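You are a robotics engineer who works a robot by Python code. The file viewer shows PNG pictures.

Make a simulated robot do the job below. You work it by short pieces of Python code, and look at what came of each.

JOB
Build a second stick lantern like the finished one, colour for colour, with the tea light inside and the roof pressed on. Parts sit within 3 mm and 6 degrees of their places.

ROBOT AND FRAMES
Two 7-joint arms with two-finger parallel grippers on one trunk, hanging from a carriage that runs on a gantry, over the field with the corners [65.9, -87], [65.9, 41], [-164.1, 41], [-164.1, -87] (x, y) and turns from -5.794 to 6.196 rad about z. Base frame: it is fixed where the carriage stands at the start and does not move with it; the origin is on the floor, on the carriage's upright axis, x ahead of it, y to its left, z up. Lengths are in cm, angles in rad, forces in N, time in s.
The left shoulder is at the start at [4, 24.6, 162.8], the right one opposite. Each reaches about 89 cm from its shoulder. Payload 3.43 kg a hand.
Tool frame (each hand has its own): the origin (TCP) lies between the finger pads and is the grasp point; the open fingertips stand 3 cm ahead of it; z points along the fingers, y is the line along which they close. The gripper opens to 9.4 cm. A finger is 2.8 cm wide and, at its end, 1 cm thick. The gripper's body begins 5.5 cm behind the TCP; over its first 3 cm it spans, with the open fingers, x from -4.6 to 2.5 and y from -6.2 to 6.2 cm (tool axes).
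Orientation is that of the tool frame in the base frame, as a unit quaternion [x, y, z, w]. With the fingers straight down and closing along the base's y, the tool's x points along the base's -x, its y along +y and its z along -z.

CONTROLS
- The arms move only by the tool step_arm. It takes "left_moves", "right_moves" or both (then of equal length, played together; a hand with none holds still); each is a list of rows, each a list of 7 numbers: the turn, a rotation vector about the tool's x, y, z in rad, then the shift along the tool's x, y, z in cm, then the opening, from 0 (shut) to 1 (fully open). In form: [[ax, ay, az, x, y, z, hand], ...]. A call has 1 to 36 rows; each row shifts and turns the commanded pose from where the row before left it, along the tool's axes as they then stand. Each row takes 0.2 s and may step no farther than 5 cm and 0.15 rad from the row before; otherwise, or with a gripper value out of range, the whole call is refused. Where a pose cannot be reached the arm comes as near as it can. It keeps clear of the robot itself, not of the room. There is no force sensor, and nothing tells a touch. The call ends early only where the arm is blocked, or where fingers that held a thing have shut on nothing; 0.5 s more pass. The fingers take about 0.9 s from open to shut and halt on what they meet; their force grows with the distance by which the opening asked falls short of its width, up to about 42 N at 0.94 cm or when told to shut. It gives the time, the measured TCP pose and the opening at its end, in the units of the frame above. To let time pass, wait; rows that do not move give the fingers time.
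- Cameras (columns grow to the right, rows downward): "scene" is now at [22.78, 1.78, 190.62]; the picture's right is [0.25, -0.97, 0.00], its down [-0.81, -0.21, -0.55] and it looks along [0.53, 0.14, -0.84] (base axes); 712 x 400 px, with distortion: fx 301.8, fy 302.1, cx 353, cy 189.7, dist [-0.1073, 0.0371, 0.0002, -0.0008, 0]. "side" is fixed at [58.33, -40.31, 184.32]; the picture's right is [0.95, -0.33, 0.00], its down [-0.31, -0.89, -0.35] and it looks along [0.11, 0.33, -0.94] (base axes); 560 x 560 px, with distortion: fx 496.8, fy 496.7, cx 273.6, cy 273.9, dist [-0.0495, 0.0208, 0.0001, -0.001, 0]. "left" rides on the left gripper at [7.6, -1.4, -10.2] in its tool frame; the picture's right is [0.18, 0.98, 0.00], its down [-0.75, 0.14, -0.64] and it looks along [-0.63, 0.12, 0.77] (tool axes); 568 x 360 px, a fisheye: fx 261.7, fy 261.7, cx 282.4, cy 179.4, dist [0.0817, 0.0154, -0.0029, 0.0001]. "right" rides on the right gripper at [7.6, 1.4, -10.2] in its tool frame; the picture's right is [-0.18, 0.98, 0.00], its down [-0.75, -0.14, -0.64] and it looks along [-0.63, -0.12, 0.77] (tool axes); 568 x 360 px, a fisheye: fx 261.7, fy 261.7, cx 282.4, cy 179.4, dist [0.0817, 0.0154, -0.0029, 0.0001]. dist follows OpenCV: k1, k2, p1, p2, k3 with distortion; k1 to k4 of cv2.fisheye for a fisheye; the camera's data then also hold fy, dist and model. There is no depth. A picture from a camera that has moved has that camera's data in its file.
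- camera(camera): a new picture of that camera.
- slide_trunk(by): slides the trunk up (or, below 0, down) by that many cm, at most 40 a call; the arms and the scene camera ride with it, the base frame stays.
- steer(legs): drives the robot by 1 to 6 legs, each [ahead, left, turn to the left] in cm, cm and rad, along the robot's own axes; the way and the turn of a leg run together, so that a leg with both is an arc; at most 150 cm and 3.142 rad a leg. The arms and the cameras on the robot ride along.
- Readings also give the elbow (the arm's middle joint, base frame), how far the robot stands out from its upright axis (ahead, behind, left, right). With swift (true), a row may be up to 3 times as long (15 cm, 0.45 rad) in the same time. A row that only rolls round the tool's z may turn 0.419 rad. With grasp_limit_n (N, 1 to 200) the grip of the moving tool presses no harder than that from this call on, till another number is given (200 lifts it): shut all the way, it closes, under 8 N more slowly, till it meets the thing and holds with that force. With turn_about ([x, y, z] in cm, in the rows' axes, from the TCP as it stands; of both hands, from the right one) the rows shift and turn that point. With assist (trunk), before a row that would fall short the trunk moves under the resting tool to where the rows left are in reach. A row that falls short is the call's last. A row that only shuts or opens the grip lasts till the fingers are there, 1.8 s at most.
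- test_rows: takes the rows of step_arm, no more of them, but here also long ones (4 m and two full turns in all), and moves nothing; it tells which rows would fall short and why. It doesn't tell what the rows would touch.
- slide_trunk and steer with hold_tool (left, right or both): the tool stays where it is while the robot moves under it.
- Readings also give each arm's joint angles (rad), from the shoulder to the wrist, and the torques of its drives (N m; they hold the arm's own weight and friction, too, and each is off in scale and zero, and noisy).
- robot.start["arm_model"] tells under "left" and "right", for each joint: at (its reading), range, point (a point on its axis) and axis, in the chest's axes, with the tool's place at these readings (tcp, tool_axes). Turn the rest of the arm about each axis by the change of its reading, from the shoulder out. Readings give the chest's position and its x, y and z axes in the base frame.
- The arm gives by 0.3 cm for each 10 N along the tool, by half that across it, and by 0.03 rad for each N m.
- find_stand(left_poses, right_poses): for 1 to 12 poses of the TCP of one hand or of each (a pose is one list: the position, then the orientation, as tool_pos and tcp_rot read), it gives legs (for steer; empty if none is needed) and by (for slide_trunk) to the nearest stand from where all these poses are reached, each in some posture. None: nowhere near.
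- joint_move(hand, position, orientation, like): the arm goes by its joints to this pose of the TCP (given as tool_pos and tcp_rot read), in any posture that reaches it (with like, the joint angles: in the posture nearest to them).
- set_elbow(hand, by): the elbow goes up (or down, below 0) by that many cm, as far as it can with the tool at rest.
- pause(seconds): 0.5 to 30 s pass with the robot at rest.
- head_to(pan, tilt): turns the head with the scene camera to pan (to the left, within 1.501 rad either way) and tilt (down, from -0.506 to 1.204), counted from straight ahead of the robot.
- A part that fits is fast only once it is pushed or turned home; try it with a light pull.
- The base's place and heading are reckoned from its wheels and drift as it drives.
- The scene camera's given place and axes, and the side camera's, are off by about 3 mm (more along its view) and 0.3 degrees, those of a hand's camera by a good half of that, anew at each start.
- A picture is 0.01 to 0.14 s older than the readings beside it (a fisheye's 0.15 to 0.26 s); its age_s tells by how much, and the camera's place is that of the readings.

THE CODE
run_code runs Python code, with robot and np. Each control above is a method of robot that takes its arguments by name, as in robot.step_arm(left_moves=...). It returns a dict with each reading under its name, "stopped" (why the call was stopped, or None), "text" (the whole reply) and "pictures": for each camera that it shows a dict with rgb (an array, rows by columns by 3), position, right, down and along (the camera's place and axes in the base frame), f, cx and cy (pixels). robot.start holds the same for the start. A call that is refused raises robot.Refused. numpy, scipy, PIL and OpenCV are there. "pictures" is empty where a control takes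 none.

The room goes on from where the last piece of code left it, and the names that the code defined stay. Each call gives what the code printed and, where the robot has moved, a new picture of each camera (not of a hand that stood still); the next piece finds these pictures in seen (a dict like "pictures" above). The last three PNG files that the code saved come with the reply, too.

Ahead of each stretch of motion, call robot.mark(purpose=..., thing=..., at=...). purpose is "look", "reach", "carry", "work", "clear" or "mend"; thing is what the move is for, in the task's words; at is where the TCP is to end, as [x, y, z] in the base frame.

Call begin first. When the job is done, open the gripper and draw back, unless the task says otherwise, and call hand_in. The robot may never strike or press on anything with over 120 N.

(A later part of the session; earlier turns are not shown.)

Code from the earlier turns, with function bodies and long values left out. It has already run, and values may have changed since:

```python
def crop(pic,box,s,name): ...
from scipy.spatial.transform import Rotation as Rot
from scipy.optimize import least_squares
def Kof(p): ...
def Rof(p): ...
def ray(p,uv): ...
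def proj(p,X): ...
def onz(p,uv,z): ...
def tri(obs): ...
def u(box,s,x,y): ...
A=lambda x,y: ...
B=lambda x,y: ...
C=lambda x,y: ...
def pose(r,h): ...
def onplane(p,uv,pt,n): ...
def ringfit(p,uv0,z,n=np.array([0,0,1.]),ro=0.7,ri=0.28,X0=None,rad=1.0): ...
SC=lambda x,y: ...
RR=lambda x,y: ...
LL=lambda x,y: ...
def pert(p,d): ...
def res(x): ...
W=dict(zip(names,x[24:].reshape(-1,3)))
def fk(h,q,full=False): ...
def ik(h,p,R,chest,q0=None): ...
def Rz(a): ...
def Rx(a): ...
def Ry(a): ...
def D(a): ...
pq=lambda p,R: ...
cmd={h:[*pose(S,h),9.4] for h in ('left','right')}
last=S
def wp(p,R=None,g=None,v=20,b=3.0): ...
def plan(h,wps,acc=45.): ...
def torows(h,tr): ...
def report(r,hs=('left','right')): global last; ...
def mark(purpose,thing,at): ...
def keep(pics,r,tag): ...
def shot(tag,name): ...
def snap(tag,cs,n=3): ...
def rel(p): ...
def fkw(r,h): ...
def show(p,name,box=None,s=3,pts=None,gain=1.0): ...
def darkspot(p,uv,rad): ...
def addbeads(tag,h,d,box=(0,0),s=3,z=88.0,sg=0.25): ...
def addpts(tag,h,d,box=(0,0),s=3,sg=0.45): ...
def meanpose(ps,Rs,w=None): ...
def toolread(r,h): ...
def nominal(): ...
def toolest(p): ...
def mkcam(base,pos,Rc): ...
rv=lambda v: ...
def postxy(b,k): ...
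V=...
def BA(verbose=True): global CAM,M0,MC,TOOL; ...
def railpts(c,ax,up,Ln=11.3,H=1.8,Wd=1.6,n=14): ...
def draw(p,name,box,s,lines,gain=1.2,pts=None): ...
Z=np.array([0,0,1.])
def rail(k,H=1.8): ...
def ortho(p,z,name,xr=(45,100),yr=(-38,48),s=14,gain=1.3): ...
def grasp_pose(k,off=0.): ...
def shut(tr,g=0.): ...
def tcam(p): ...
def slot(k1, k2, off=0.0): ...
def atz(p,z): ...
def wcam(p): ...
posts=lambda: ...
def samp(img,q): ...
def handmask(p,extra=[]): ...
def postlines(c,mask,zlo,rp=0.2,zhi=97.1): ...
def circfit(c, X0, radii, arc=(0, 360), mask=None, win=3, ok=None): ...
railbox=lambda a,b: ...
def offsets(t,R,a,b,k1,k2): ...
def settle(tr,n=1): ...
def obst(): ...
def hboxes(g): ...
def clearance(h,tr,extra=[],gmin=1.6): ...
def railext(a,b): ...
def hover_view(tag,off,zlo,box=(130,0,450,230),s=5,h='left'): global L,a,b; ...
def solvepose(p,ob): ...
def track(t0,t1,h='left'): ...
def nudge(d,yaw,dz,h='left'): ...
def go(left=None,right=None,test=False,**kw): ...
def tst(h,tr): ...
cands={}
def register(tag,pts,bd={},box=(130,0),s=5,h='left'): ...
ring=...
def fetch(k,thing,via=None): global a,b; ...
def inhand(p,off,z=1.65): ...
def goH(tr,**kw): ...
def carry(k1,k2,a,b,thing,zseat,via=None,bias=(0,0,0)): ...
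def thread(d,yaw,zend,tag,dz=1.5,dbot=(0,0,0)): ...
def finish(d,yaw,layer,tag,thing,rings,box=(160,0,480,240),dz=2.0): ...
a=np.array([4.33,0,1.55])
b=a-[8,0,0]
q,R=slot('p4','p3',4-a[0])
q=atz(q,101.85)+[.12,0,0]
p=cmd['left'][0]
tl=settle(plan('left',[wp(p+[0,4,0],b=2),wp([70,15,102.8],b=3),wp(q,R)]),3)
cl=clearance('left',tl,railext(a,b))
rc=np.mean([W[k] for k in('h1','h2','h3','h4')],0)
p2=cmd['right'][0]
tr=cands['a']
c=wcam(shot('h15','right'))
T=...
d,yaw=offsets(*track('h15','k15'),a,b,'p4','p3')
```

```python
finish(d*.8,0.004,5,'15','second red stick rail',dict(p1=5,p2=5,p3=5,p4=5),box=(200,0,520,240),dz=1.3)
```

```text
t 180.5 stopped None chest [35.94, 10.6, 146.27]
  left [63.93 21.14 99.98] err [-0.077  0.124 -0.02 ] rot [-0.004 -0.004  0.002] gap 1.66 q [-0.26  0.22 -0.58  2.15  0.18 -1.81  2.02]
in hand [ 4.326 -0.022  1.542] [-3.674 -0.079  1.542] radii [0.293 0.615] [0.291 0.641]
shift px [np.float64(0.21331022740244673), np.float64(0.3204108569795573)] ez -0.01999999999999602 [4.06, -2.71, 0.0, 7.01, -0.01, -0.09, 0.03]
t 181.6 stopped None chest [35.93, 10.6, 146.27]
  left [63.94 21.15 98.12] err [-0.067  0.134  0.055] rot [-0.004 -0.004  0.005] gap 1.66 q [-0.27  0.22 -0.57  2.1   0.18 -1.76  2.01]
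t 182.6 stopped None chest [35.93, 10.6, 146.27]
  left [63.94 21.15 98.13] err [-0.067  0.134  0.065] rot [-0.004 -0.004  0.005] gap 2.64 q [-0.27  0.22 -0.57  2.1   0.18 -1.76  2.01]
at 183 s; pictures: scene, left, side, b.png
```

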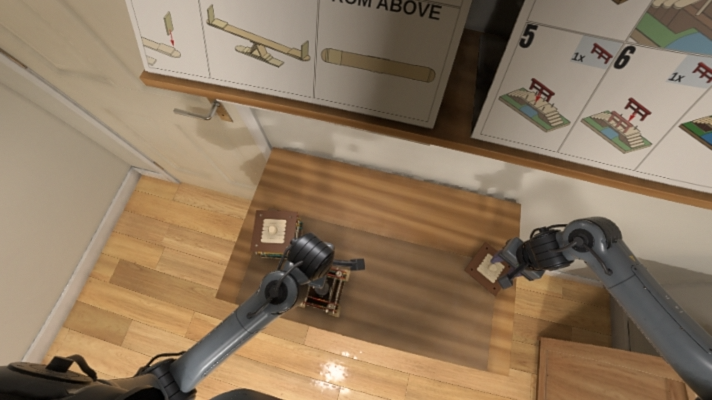

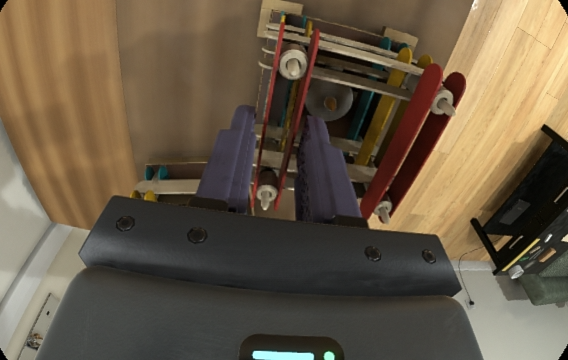

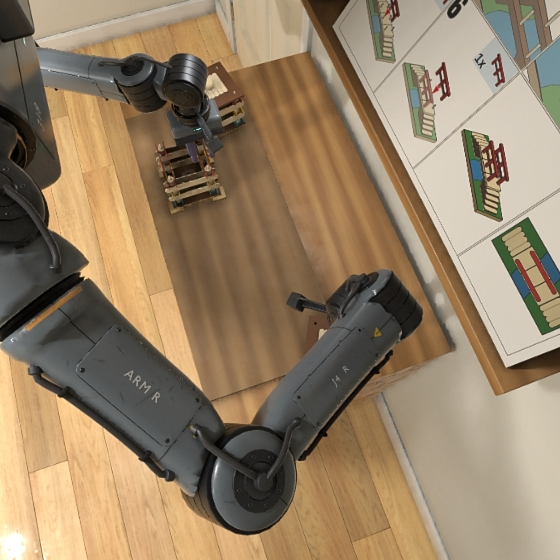

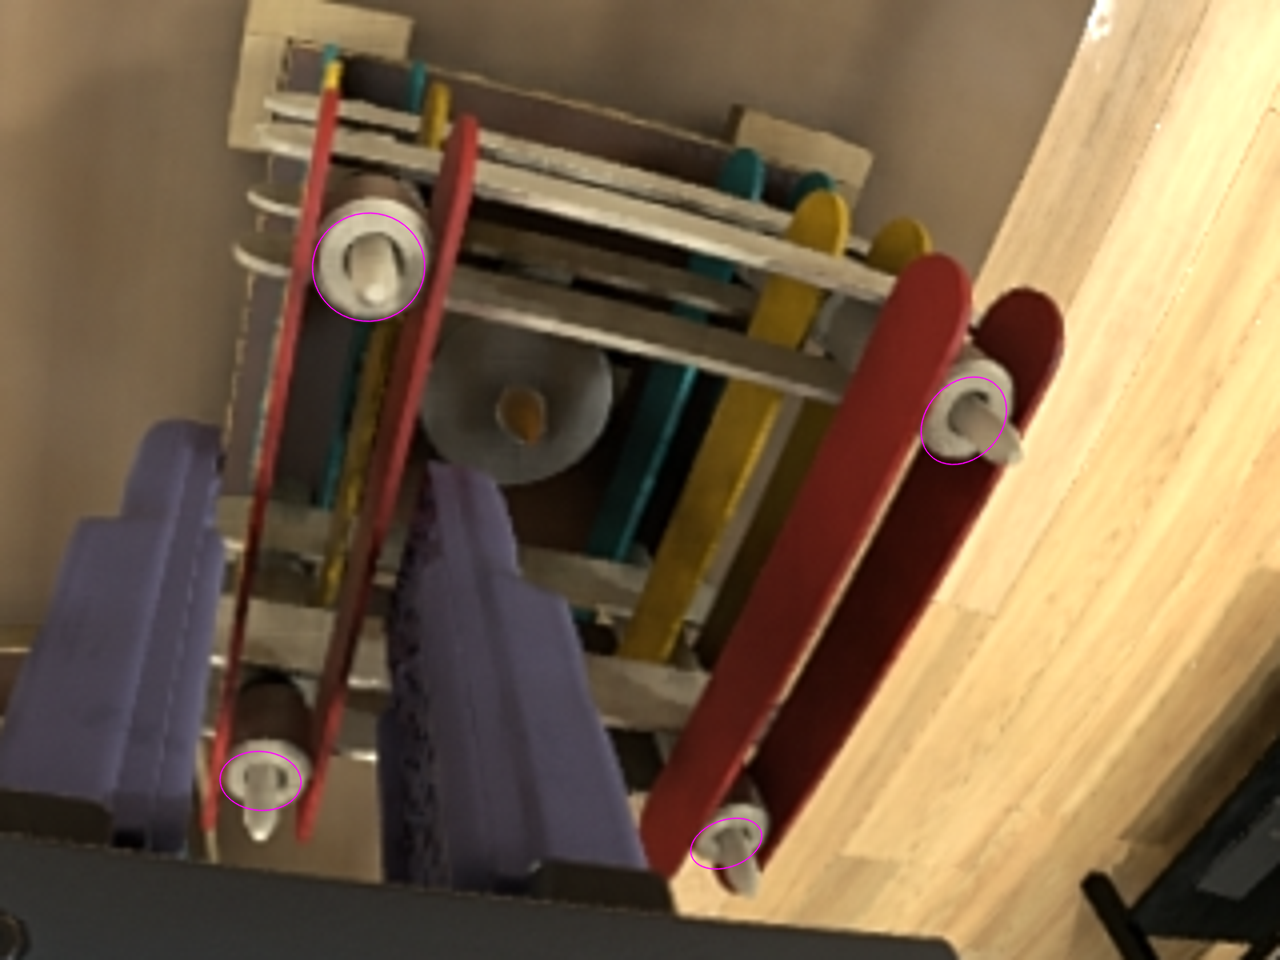

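```python
c=wcam(shot('h15','right'))
hs={}
for k,xy in dict(h1=(873,171),h2=(332,272),h3=(462,717)).items():
    X,rr_,n=circfit(c,onz(c,u((160,0),5,*xy),86.85),[(.27,1)],win=2) if k!='h3' else (onz(c,u((160,0),5,*xy),86.85),0,0); hs[k]=X; print(k,X,rr_,n)
print(np.linalg.norm(hs['h1']-hs['h2']),np.linalg.norm(hs['h3']-hs['h2']))
rc=(hs['h1']+hs['h3'])/2; v=hs['h1']-hs['h2']; ang=np.degrees(np.arctan2(v[1],v[0]))-90; print(rc,ang,toolest(shot('h15','right'))[0],cmd['right'][0])
for z in(88.6,88.8,89,89.2): print(z,onz(c,u((160,0),5,651,524),z), np.linalg.norm(onz(c,u((160,0),5,574,500),z-.9)-onz(c,u((160,0),5,720,485),z-.9)))
p,R,_=cmd['left']
tl=plan('left',[wp(atz(p,103),b=1.6),wp([57,33,103],Rx(-12)@D(50),b=4),wp([55,40,100],Rx(-33)@D(10),4.0)])
clearance('left',tl); tst('left',tl)
g=atz(rc,90.2); ctr=atz(V['base'][:2],102.6)
tst('right',plan('right',[wp(g,D(ang),3.6,b=0),wp(atz(g,102.8),b=7),wp(ctr,D(0),b=0),wp(atz(ctr,98.5))]))
```

```text
h1 [ 74.809 -18.794  86.85 ] [0.297] 45
h2 [ 71.059 -25.846  86.85 ] [0.284] 45
h3 [ 78.099 -29.612  86.85 ] 0 0
7.987225019930173 7.983584581128009
[ 76.454 -24.203  86.85 ] -28.00210426118494 [ 76.429 -24.543  96.2  ] [ 76.417 -24.279  96.   ]
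88.6 [ 76.662 -24.284  88.6  ] 2.232797649001017
88.8 [ 76.591 -24.232  88.8  ] 2.2091049388524793
89 [ 76.52  -24.181  89.   ] 2.185412228703937
89.2 [ 76.45  -24.129  89.2  ] 2.161719518555389
left clearance [2.6 2.3 2.  1.9 2.  2.5 3.8 4.9 5.3 5.6 5.8 6.  6.3 6.7 6.9]
15 left hand would fall short: row 9, 10, 11, 12, 13, 14 (row 9: the arm would meet the robot's body; short by 1.0 cm and 0.105 rad; another posture of the arm reaches the last pose; with assist the robot looks for a place from which
20 right hand would fall short: row 10, 11, 12, 13, 14, 15, 16, 17, 18 (row 10: joint 5, 7 at its end (1 is at the shoulder); short by 4.1 cm and 0.035 rad; the last pose is in reach with the trunk moved by -30.0 cm; with assist the
at 183 s; pictures: scene, side
```

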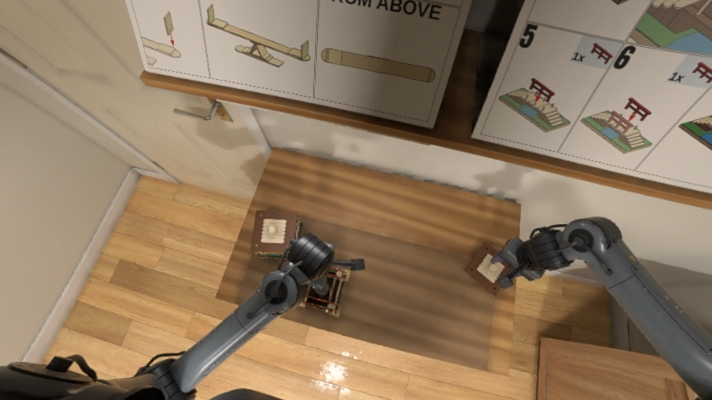

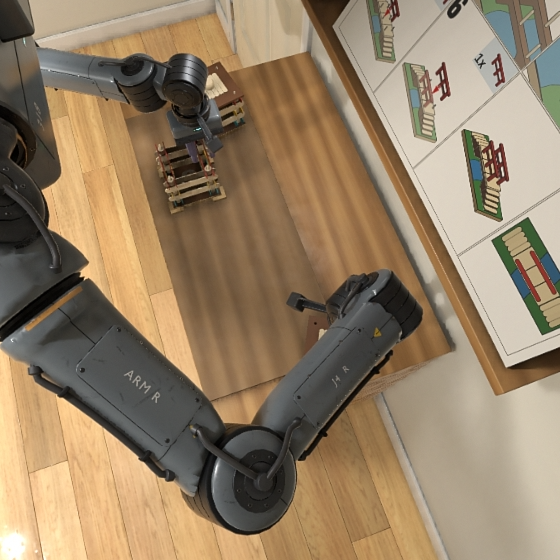

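```python
for nm,w in dict(
  a=[wp(atz(p,102.5),b=1.6),wp([57,34,102],Rx(-12)@D(70),b=4),wp([55,41,99],Rx(-45)@D(45),4.0)],
  b=[wp(atz(p,102.5),b=1.6),wp([56,33,102],D(50),b=4),wp([54,39,97],D(0),4.0)],
  c=[wp(atz(p,102.5),b=1.6),wp([57,33,102],Ry(-8)@Rx(-8)@D(55),b=4),wp([56,40,98],Ry(-20)@Rx(-30)@D(10),4.0)],
  d=[wp(atz(p,102.5),b=1.6),wp([56,33,102],Rx(-5)@D(55),b=4),wp([54,40,96],Rx(-25)@D(10),4.0)]).items():
    cands[nm]=plan('left',w); print(nm); clearance('left',cands[nm]); tst('left',cands[nm])
for via in([wp(atz(g,102.8),b=7)],[wp(atz(g,95),b=2),wp([62,-8,100],D(0),b=7)]):
    tst('right',plan('right',[wp(g,D(ang),3.6,b=0)]+via+[wp([60,2,102.6],D(0))]))
```

```text
a
left clearance [2.6 1.7 1.1 1.2 2.3 4.  4.6 4.7 4.8 4.9 5.  5.1]
12 left hand would fall short: row 7, 8, 9, 10, 11 (row 7: the arm would meet the robot's body; short by 1.2 cm and 0.105 rad; another posture of the arm reaches the last pose; with assist the robot looks for a place from which the r
b
left clearance [2.6 2.1 1.4 1.3 1.4 2.6 4.  4.7 5.7 6.2 6.6 6.9 7.4 7.3 7.1]
15 every row is in reach
c
left clearance [2.6 2.  1.3 1.3 1.5 2.8 4.  4.4 4.6 4.6 4.7 4.8 5.  4.9 4.8]
15 left hand would fall short: row 9, 10, 11, 12, 13 (row 9: the arm would meet the robot's body; short by 1.1 cm and 0.122 rad; another posture of the arm reaches the last pose; with assist the robot looks for a place from which the
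d
left clearance [2.6 2.  1.3 1.3 1.7 3.1 4.4 5.3 6.  6.2 6.4 6.6 6.3 6.3]
14 left hand would fall short: row 10, 11, 12, 13, 14 (row 10: the arm would meet the robot's body; short by 1.4 cm and 0.122 rad; another posture of the arm reaches the last pose; with assist the robot looks for a place from which t
14 right hand would fall short: row 10, 11, 12, 13 (row 10: joint 5, 7 at its end (1 is at the shoulder); short by 2.2 cm and 0.035 rad; another posture of the arm reaches the last pose; with assist the robot looks for a place from w
13 right hand would fall short: row 10, 11, 12, 13 (row 10: joint 5, 7 at its end (1 is at the shoulder); short by 0.5 cm and 0.0 rad; another posture of the arm reaches the last pose; with assist the robot looks for a place from whi
at 183 s; pictures: scene, side
```

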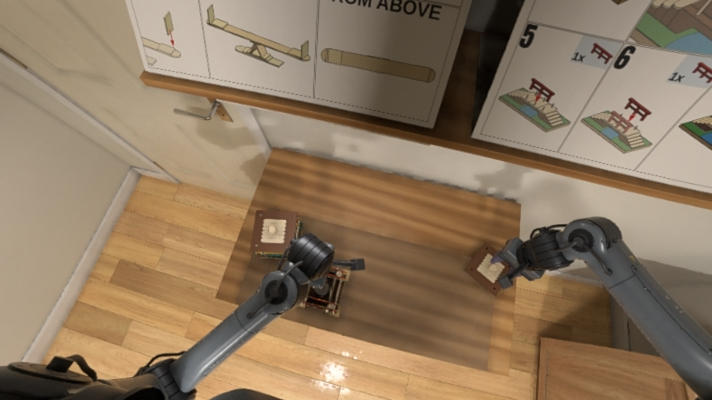

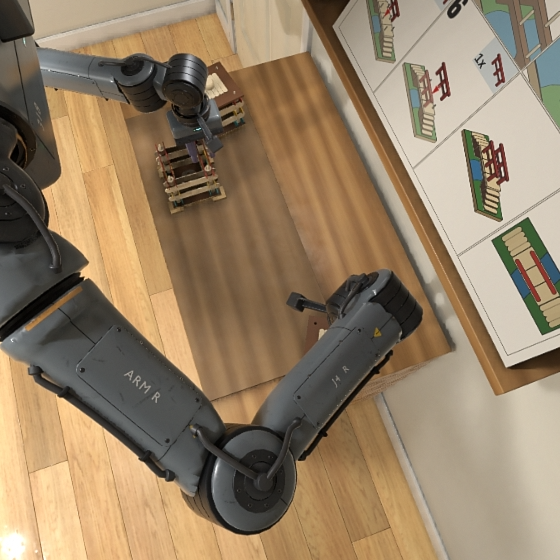

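```python
tl=plan('left',[wp(atz(p,102.7),b=1.6),wp([55.5,32,102.3],D(50),b=4),wp([53,37,97],D(0),6.0)])
cl=clearance('left',tl); assert cl.min()>1
mark('clear','second red stick rail',[53,37,97]); go(tl)
mark('reach','roof',g)
r=robot.set_elbow(hand='right',by=-14); report(r,['right']); print(r['right_elbow'])
tst('right',plan('right',[wp(g,D(ang),3.6,b=0),wp(atz(g,102.8),b=7),wp(ctr,D(0),b=0),wp(atz(ctr,98.5))]))
snap('h16',['right','left','side','scene'])
```

```text
left clearance [2.6 2.2 1.6 1.6 1.7 2.2 3.4 3.7 4.4 5.  5.3 5.8 6.5 7.  7.2]
t 186.1 stopped None chest [35.93, 10.6, 146.26]
  left [53.17 37.19 97.12] err [0.17 0.19 0.12] rot [-0.004  0.002  0.004] gap 5.89 q [-0.81 -0.12  0.1   2.34  0.02 -1.52 -0.18]
t 187.1 stopped None chest [35.93, 10.61, 146.28]
  right [ 76.26 -24.58  96.3 ] err [-0.157 -0.301  0.3  ] rot [-0.004  0.007 -0.   ] gap 4.28 q [ 0.46  0.88 -0.73  1.6  -1.44 -0.61  2.45]
[52.27, -38.73, 126.45]
20 right hand would fall short: row 10, 11, 12, 13, 14, 15, 16, 17, 18 (row 10: joint 5, 7 at its end (1 is at the shoulder); short by 4.1 cm and 0.035 rad; another posture of the arm reaches the last pose; with assist the robot look
at 187 s; pictures: scene, left, side
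```

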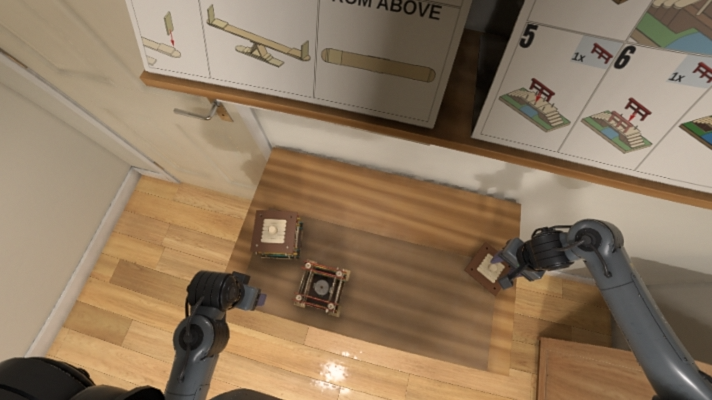

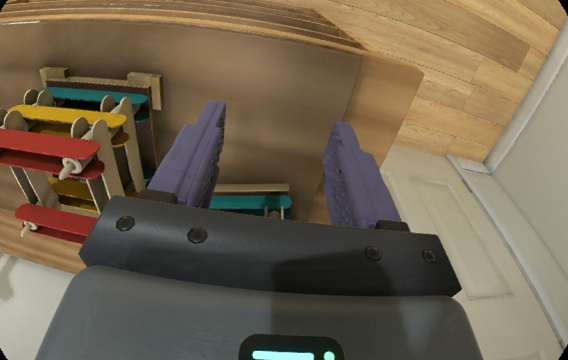

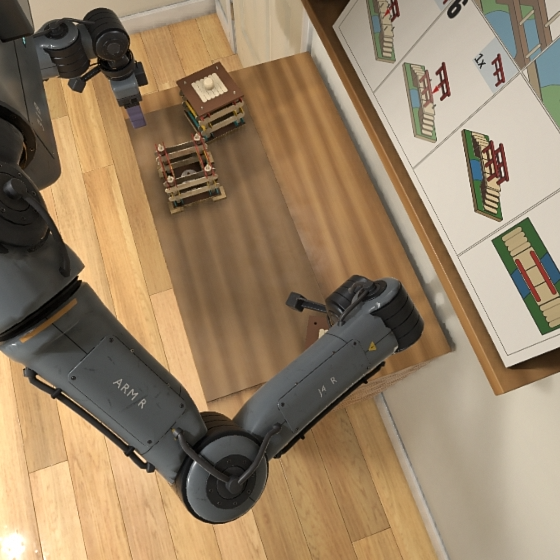

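```python
tst('right',plan('right',[wp(g+Z*3,D(ang+90),3.6,b=0),wp(g,b=0),wp(atz(g,102.8),b=7),wp(ctr,D(90),b=0),wp(atz(ctr,98.5))]))
ch=np.array(last['chest position']); q0=np.array(last['right_joint angles'])
for qi in([0.1,0.3,0,1.6,-0.6,-1.5,1.2],[0.1,0.5,-0.1,1.6,-1.1,-1.3,1.6],[0.1,0.1,0.1,1.6,0,-1.6,0.4]):
    q1,e,mg=ik('right',atz(rc,96.5),D(ang),ch,np.array(qi)); print(np.round(q1,2),e)
    print(np.round([fk('right',q0+(q1-q0)*t)[0]+ch for t in np.linspace(0,1,7)],1).tolist())
```

```text
30 every row is in reach
[-0.03  0.1   0.08  1.76  0.56 -1.76 -0.14] 0.0006121015559791793
[[76.5, -24.5, 96.2], [85.1, -18.6, 97.5], [90.9, -16.9, 100.5], [92.8, -19.0, 102.6], [90.5, -22.5, 102.2], [84.4, -24.8, 99.7], [76.5, -24.2, 96.5]]
[ 0.88  1.02 -1.37  1.67 -1.19 -0.38  2.6 ] 0.00033762034213214576
[[76.5, -24.5, 96.2], [76.9, -23.8, 96.4], [77.2, -23.5, 96.5], [77.2, -23.3, 96.6], [77.1, -23.4, 96.6], [76.9, -23.7, 96.6], [76.5, -24.2, 96.5]]
[-0.03  0.11  0.06  1.75  0.62 -1.77 -0.18] 0.0005877564871282448
[[76.5, -24.5, 96.2], [85.3, -18.7, 97.5], [91.1, -17.2, 100.5], [93.0, -19.3, 102.6], [90.5, -22.9, 102.2], [84.4, -25.1, 99.6], [76.5, -24.2, 96.5]]
at 187 s; pictures: scene, side
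```

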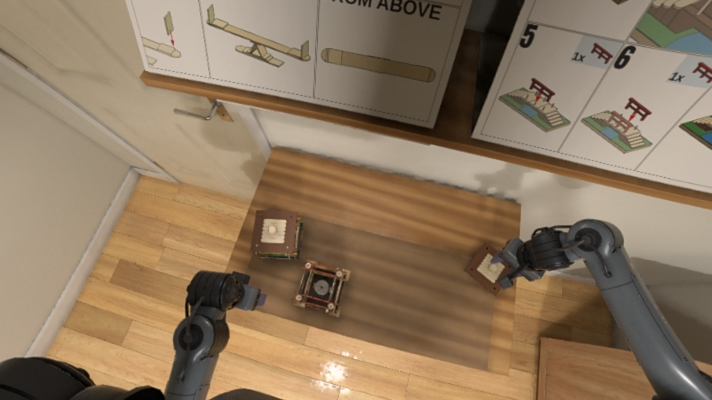

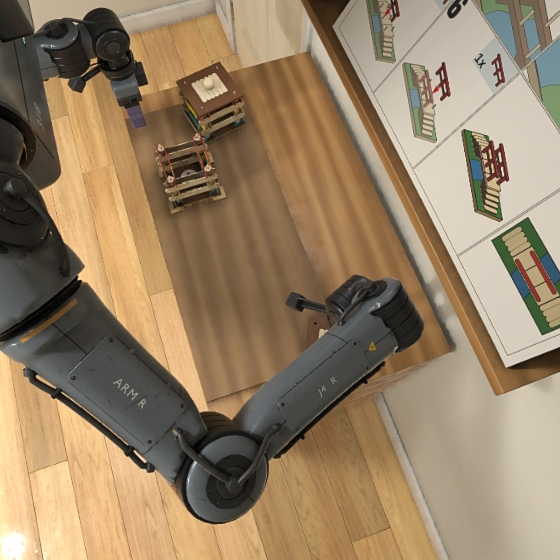

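```python
H='right'
r=goH(settle(plan(H,[wp(g+[.05,.25,2.8],D(ang+90),3.8)]),2)); print(r['right_elbow'])
snap('h17',['right']); s_=shot('h17','right')
def roofpose(p,c0,yaw0=0,holes=((4,4),(4,-4),(-4,4),(-4,-4)),free=False):
    c=tcam(p); m=handmask(p); ob=[]
    for hx in holes:
        X0=np.array(c0)+rv([0,0,yaw0])@[*hx,0]; uv=proj(c,X0)
        if m[int(uv[1]),int(uv[0])]: continue
        uv=darkspot(p,uv,7 if hx[0]>0 else 4); ob.append((hx,uv))
    def f(v): return np.r_[np.concatenate([proj(c,v[:3]+rv(v[3:])@[*hx,0])-uv for hx,uv in ob])/.25,v[3:5]/(.03 if free else .006)]
    s=least_squares(f,np.r_[c0,0,0,yaw0],x_scale='jac'); print('roof in tool',s.x,[(h,np.round(x,1).tolist()) for h,x in ob],np.round(s.fun,1)); return s.x
def roofpts(v):
    R=rv(v[3:]); sq=np.array([[5.5,5.5,0],[5.5,-5.5,0],[-5.5,-5.5,0],[-5.5,5.5,0],[5.5,5.5,0]])
    return [v[:3]+l@R.T for l in [np.concatenate([np.linspace(x,y,12) for x,y in zip(sq[:-1],sq[1:])])]+[ring(np.array([x,y,0.]),.29) for x in(-4,4) for y in(-4,4)]]
t,R=toolest(s_); v=roofpose(s_,(atz(rc,86.85)-t)@R); print(t,R@v[:3])
draw(tcam(s_),'a.png',(130,0,450,230),4,roofpts(v))
```

```text
t 190.4 stopped None chest [35.84, 10.68, 146.23]
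  right [ 76.35 -24.25  93.29] err [-0.154 -0.297  0.29 ] rot [ 0.     0.007 -0.003] gap 3.96 q [ 0.71  0.95 -1.2   1.57 -1.19 -0.45  0.92]
[54.95, -39.87, 130.07]
roof in tool [ 0.069 -0.053  6.501  0.    -0.    -0.004] [((4, 4), [334.9, 42.5]), ((4, -4), [211.3, 66.8])] [ 0.  0.  0.  0.  0. -0.]
[ 76.388 -24.175  93.293] [-0.031 -0.079 -6.501]
at 190 s; pictures: scene, right, side, a.png
```

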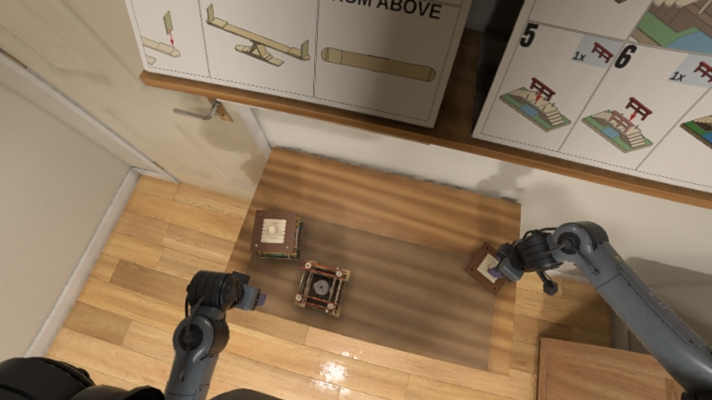

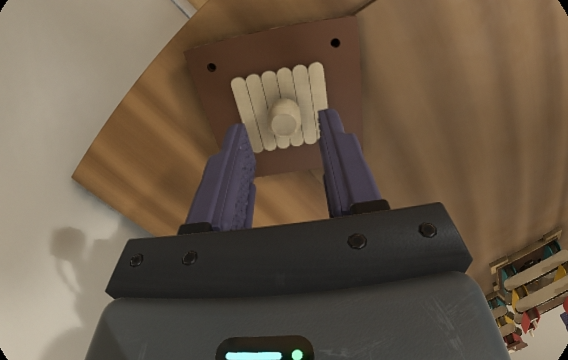

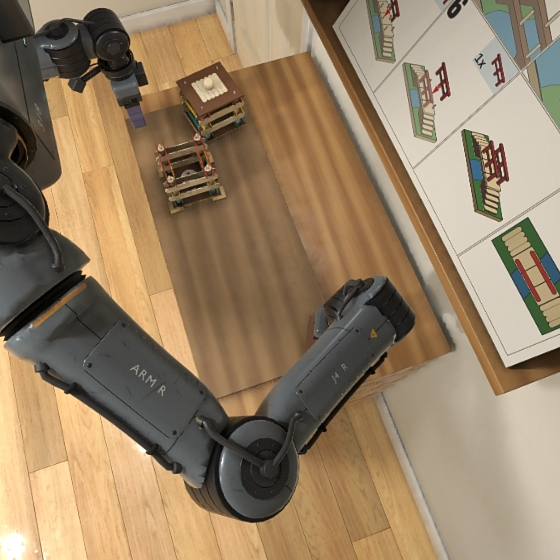

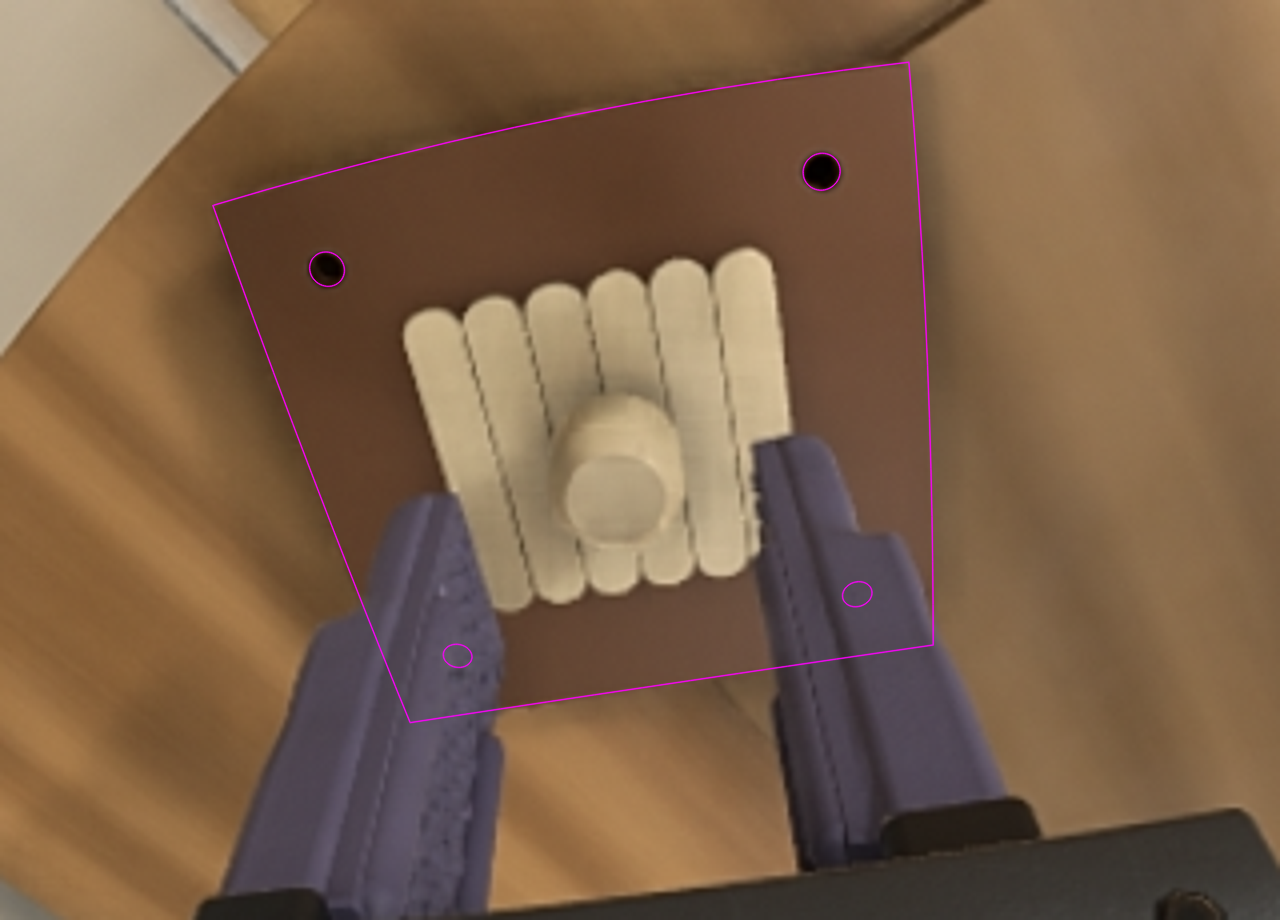

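```python
p,R,_=cmd[H]; g=p+[-.01,-.07,-2.95]; mark('reach','roof',g)
r=goH(shut(plan(H,[wp(g,R,3.4,v=4)])),grasp_limit_n=25)
snap('g17',['right']); s_=shot('g17','right'); v=roofpose(s_,[0,0,3.55]); draw(tcam(s_),'a.png',(130,0,450,230),4,roofpts(v))
```

```text
t 192.7 stopped None chest [35.84, 10.68, 146.23]
  right [ 76.3  -24.21  90.32] err [-0.194 -0.187  0.27 ] rot [-0.001  0.006 -0.003] gap 2.08 q [ 0.7   0.91 -1.24  1.48 -1.11 -0.45  0.86]
roof in tool [ 0.004  0.008  3.424 -0.    -0.    -0.006] [((4, 4), [346.2, 54.8]), ((4, -4), [199.6, 83.5])] [ 0.  0.  0. -0. -0. -0.]
at 193 s; pictures: scene, right, side, a.png
```

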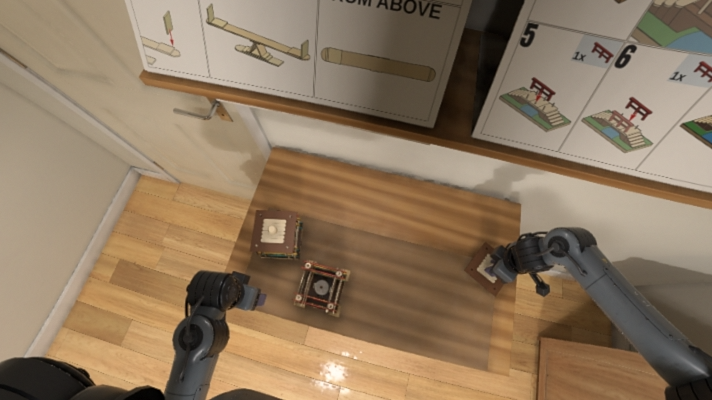

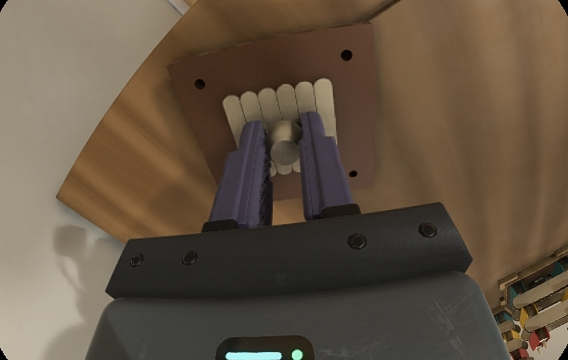

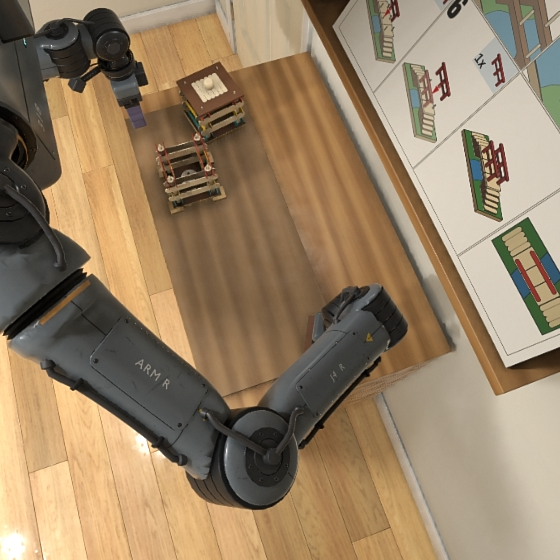

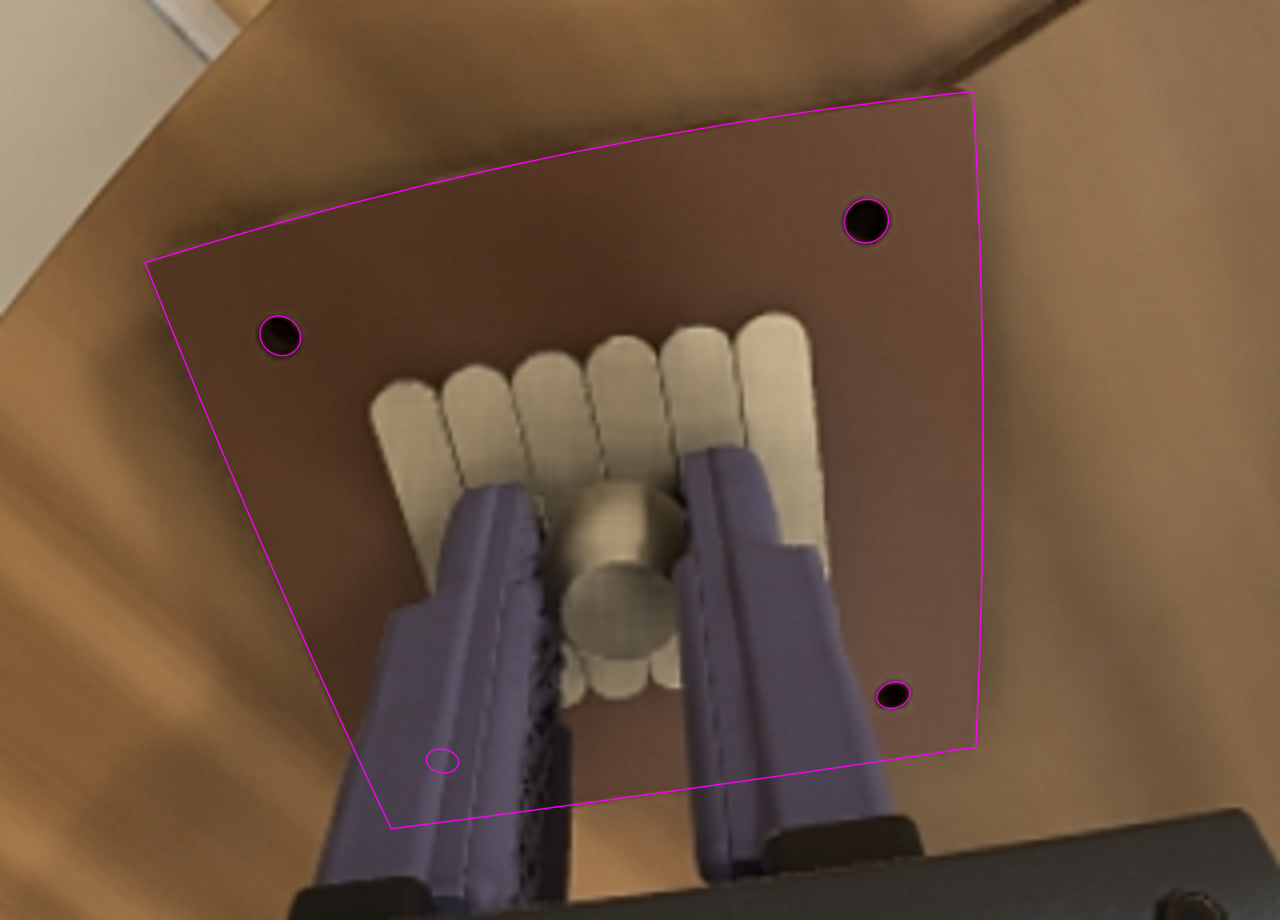

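```python
J=dict(j4=[('h1','left',(146,47),(240,0),6),('g2','left',(118,114),(220,0),4),('s1','left',(259,568),(190,40),5)],
       j4e=[('h1','left',(349,80),(240,0),6),('g2','left',(346,155),(220,0),4),('h2','left',(378,8),(130,0),5)],
       j1=[('h1','left',(944,234),(240,0),6),('g2','left',(962,338),(220,0),4),('h2','left',(919,95),(130,0),5),('h3','right',(66,208),(160,0),5)],
       j1e=[('h1','left',(771,183),(240,0),6),('g2','left',(803,281),(220,0),4),('h2','left',(753,62),(130,0),5),('h3','right',(142,413),(160,0),5)])
for k,o in J.items(): W[k],e=tri([(CAM[t,h],u(bx,s,*xy)) for t,h,xy,bx,s in o]); print(k,W[k],e)
p=cmd[H][0]; hv=atz(V['base'][:2],102.45)+[.12,.15,0]
tr=settle(plan(H,[wp(p+Z*5,v=14,b=2.5),wp([64,-2,102.8],D(84),b=7),wp(hv,D(89.6))],acc=35),3)
cl=clearance(H,tr,[((-5.5,5.5),(-5.5,5.5),(3.4,4.0))]); assert cl.min()>.4
mark('carry','roof',atz(hv,100.6)); r=goH(tr); print(r['right_elbow'],r['right_joint torques'])
snap('h18',['right','left']); s_=shot('h18','right')
def roofpose(p,c0,yaw0=0,holes=((4,4),(4,-4),(-4,4)),free=True):
    c=tcam(p); ob=[]
    for hx in holes:
        X0=np.array(c0)+rv([0,0,yaw0])@[*hx,0]; X,rr_,n=circfit(c,X0,[(.29,0)],win=3); ob.append((hx,proj(c,X),rr_,n))
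    def f(v): return np.r_[np.concatenate([proj(c,v[:3]+rv(v[3:])@[*o[0],0])-o[1] for o in ob])/.25,v[3:5]/(.02 if free else .006)]
    s=least_squares(f,np.r_[c0,0,0,yaw0],x_scale='jac'); print('roof in tool',s.x,[(np.round(o[1],1).tolist(),o[2],o[3]) for o in ob],np.round(s.fun,1)); return s.x
v0=roofpose(shot('g17','right'),v[:3],v[5])
c=wcam(s_); show(c,'a.png',(130,0,450,230),5,None,1.3); print({k:np.round((proj(c,W[k])-(130,0)+.5)*5-.5).tolist() for k in('j1','j1e','j4','j4e','c1','c4')})
v=roofpose(s_,v[:3],v[5])
t,R=toolest(s_); cl_=wcam(shot('h18','left')); draw(cl_,'b.png',(0,50,200,290),5,[t+l@R.T for l in roofpts(v)]+posts())
```

```text
j4 [66.268 14.589 87.071] [array([ 0.3, -0.2]), array([-0.5,  0.3]), array([ 0., -0.])]
j4e [63.294 14.601 86.902] [array([-0.3,  0.2]), array([0.4, 0.2]), array([ 0.1, -0.3])]
j1 [53.622 14.616 87.042] [array([-0.4,  0.4]), array([0.4, 0. ]), array([-0. , -0.5]), array([ 0. , -0.2])]
j1e [56.604 14.618 87.007] [array([-0.1,  0.3]), array([0.2, 0.1]), array([-0. , -0.5]), array([ 0.2, -0.1])]
right clearance [34.8 34.5 33.2 30.3 26.9 23.6 20.4 17.4 14.5 11.2  7.5  3.8  0.7  0.6  0.5  0.5  0.5  0.5  0.5  0.5]
t 196.8 stopped None chest [35.88, 10.64, 146.25]
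  right [ 60.05  20.84 102.7 ] err [-0.038 -0.227  0.25 ] rot [-0.004  0.004  0.004] gap 2.08 q [ 1.38 -0.24 -1.98  1.73 -1.24 -0.24  1.97]
[71.51, -3.33, 138.72] [14.88, -2.14, 8.34, 2.21, 0.0, 0.13, 0.04]
roof in tool [ 0.002 -0.001  3.4    0.004  0.001 -0.005] [([346.1, 55.0], array([0.298]), 45), ([199.2, 83.8], array([0.303]), 45), ([352.7, 173.5], array([0.292]), 45)] [-0.1  0.1 -0.  -0.1  0.1 -0.   0.2  0. ]
{'j1': [1052.0, -9.0], 'j1e': [888.0, 15.0], 'j4': [374.0, 128.0], 'j4e': [527.0, 88.0], 'c1': [1012.0, 44.0], 'c4': [426.0, 162.0]}
roof in tool [-0.008 -0.     3.404  0.002  0.003 -0.004] [([346.2, 55.3], array([0.296]), 45), ([199.3, 83.9], array([0.313]), 45), ([352.7, 173.5], array([0.29]), 43)] [-0.   0.   0.  -0.   0.   0.   0.1  0.2]
at 197 s; pictures: scene, right, side, a.png, b.png
```

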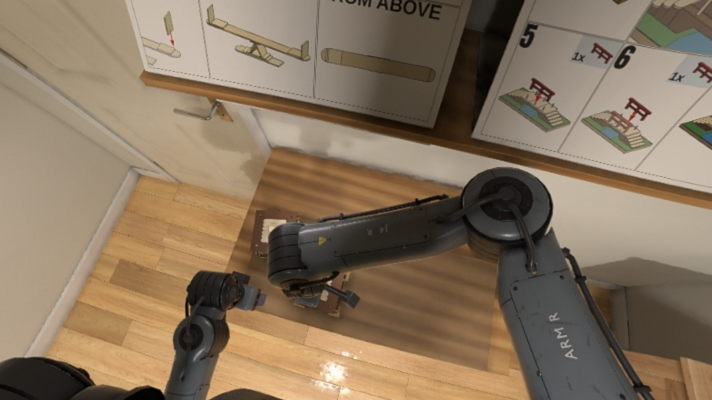

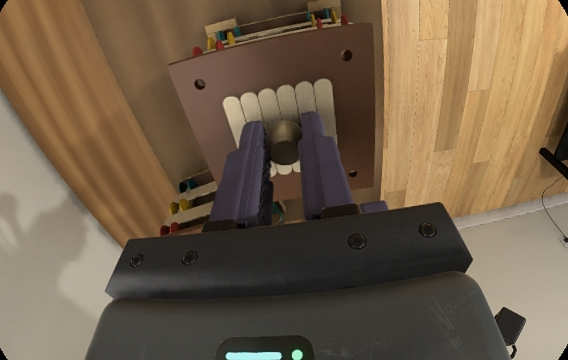

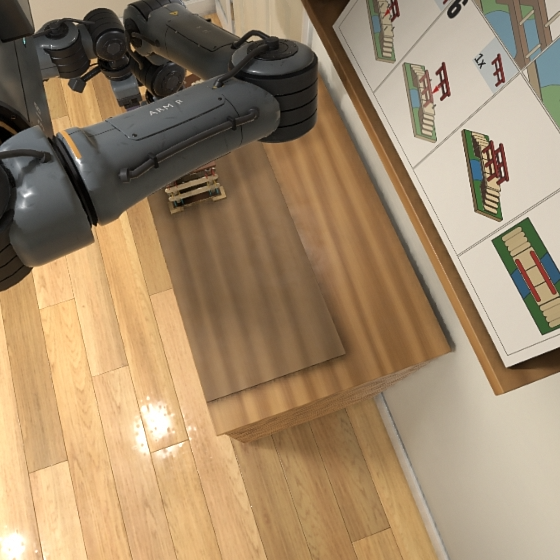

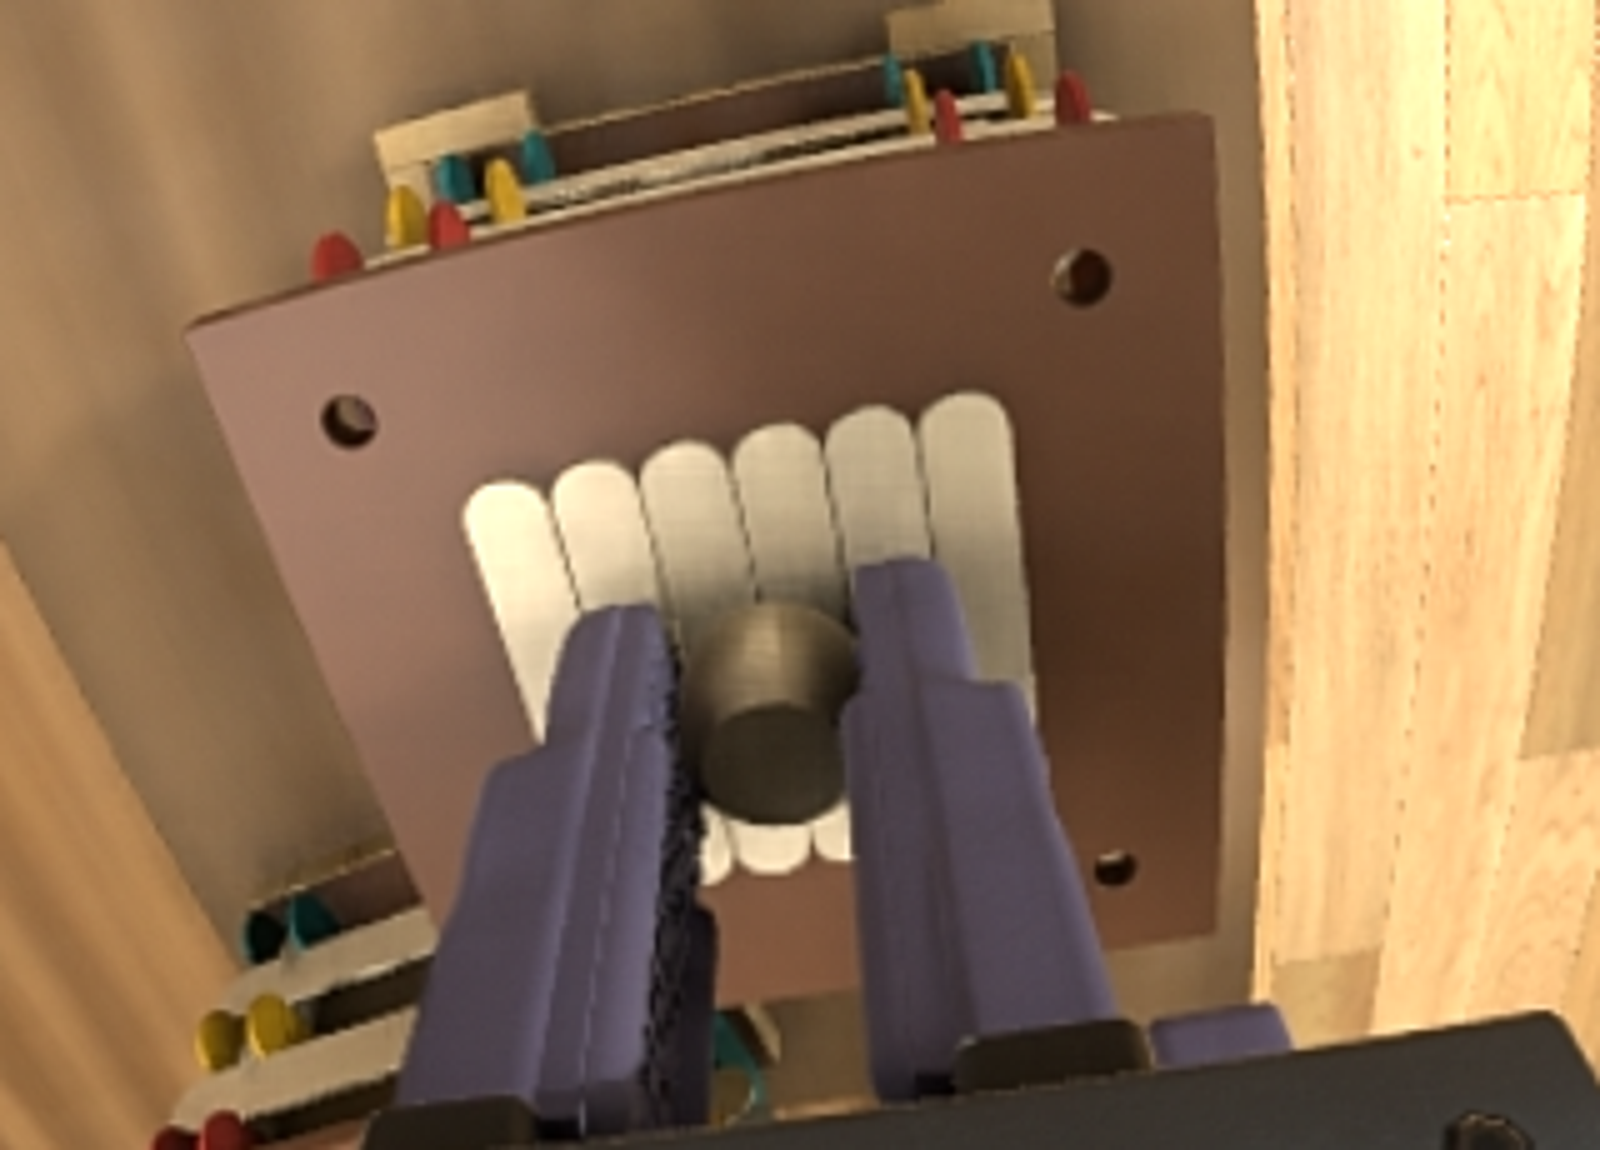

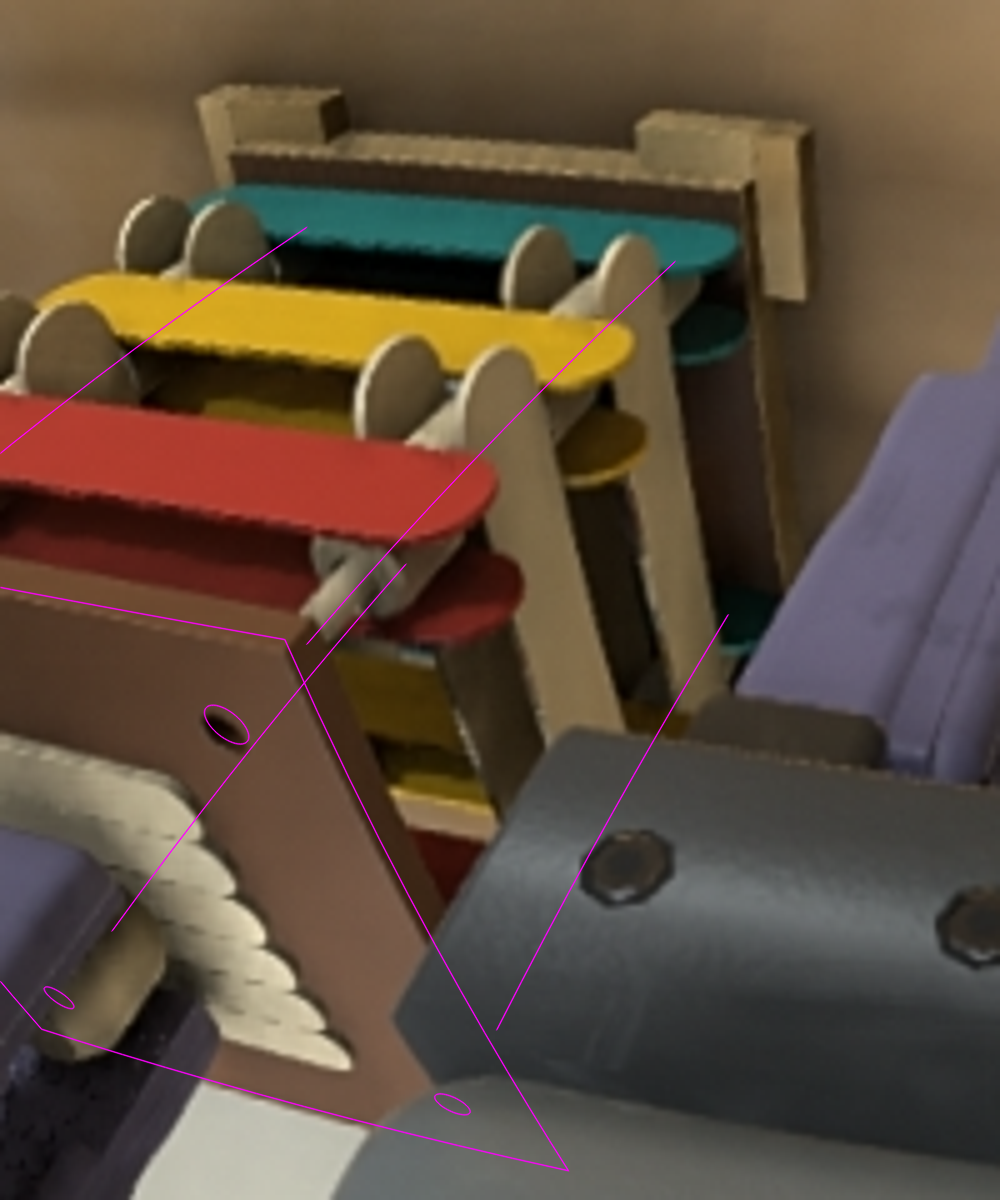

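```python
snap('h18',['side','scene'],2)
sd=dict(CAM['s0','side']); sd['rgb']=shot('h18','side')['rgb']; show(sd,'a.png',(230,0,390,160),6)
show(shot('h18','scene'),'b.png',(430,120,590,260),6)
for uv in[(303,8),(333,68),(400,200),(495,392)]: print(uv,onz(sd,uv,139.6),onz(sd,uv,138))
def follow(h,q,p,R,ch):
    q=np.array(q,float); p0,R0=fk(h,q); p0=p0+ch
    for t in np.linspace(0,1,12)[1:]:
        for i in range(2):
            a,Ra=fk(h,q); e=np.r_[p0+(p-p0)*t-a-ch,Rot.from_matrix(R@Ra.T).as_rotvec()]
            Jm=np.array([np.r_[fk(h,q+d)[0]-a,Rot.from_matrix(fk(h,q+d)[1]@Ra.T).as_rotvec()]/1e-4 for d in np.eye(7)*1e-4]).T
            q=q+np.linalg.pinv(Jm)@e
    return q
ch=np.array(last['chest position']); q0=np.array(last['right_joint angles']); p0,R0=fk('right',q0)
for dz in(0,-1,-2,-3.5):
    q_=follow('right',q0,p0+ch+Z*dz,R0,ch); print(dz,np.round(q_,2),fk('right',q_,True)[2][3]+ch)
```

```text
(303, 8) [ 78.563   6.884 139.6  ] [ 79.285   8.566 138.   ]
(333, 68) [ 78.543  -2.999 139.6  ] [ 79.265  -1.67  138.   ]
(400, 200) [ 78.688 -21.169 139.6  ] [ 79.416 -20.49  138.   ]
(495, 392) [ 78.851 -41.651 139.6  ] [ 79.584 -41.705 138.   ]
0 [ 1.38 -0.24 -1.98  1.73 -1.24 -0.24  1.97] [ 71.319  -3.26  138.879]
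-1 [ 1.36 -0.24 -2.    1.71 -1.23 -0.25  1.95] [ 71.151  -3.173 138.312]
-2 [ 1.35 -0.24 -2.02  1.69 -1.21 -0.26  1.93] [ 70.971  -3.084 137.746]
-3.5 [ 1.32 -0.25 -2.05  1.66 -1.18 -0.27  1.91] [ 70.677  -2.944 136.898]
at 197 s; pictures: a.png, b.png
```

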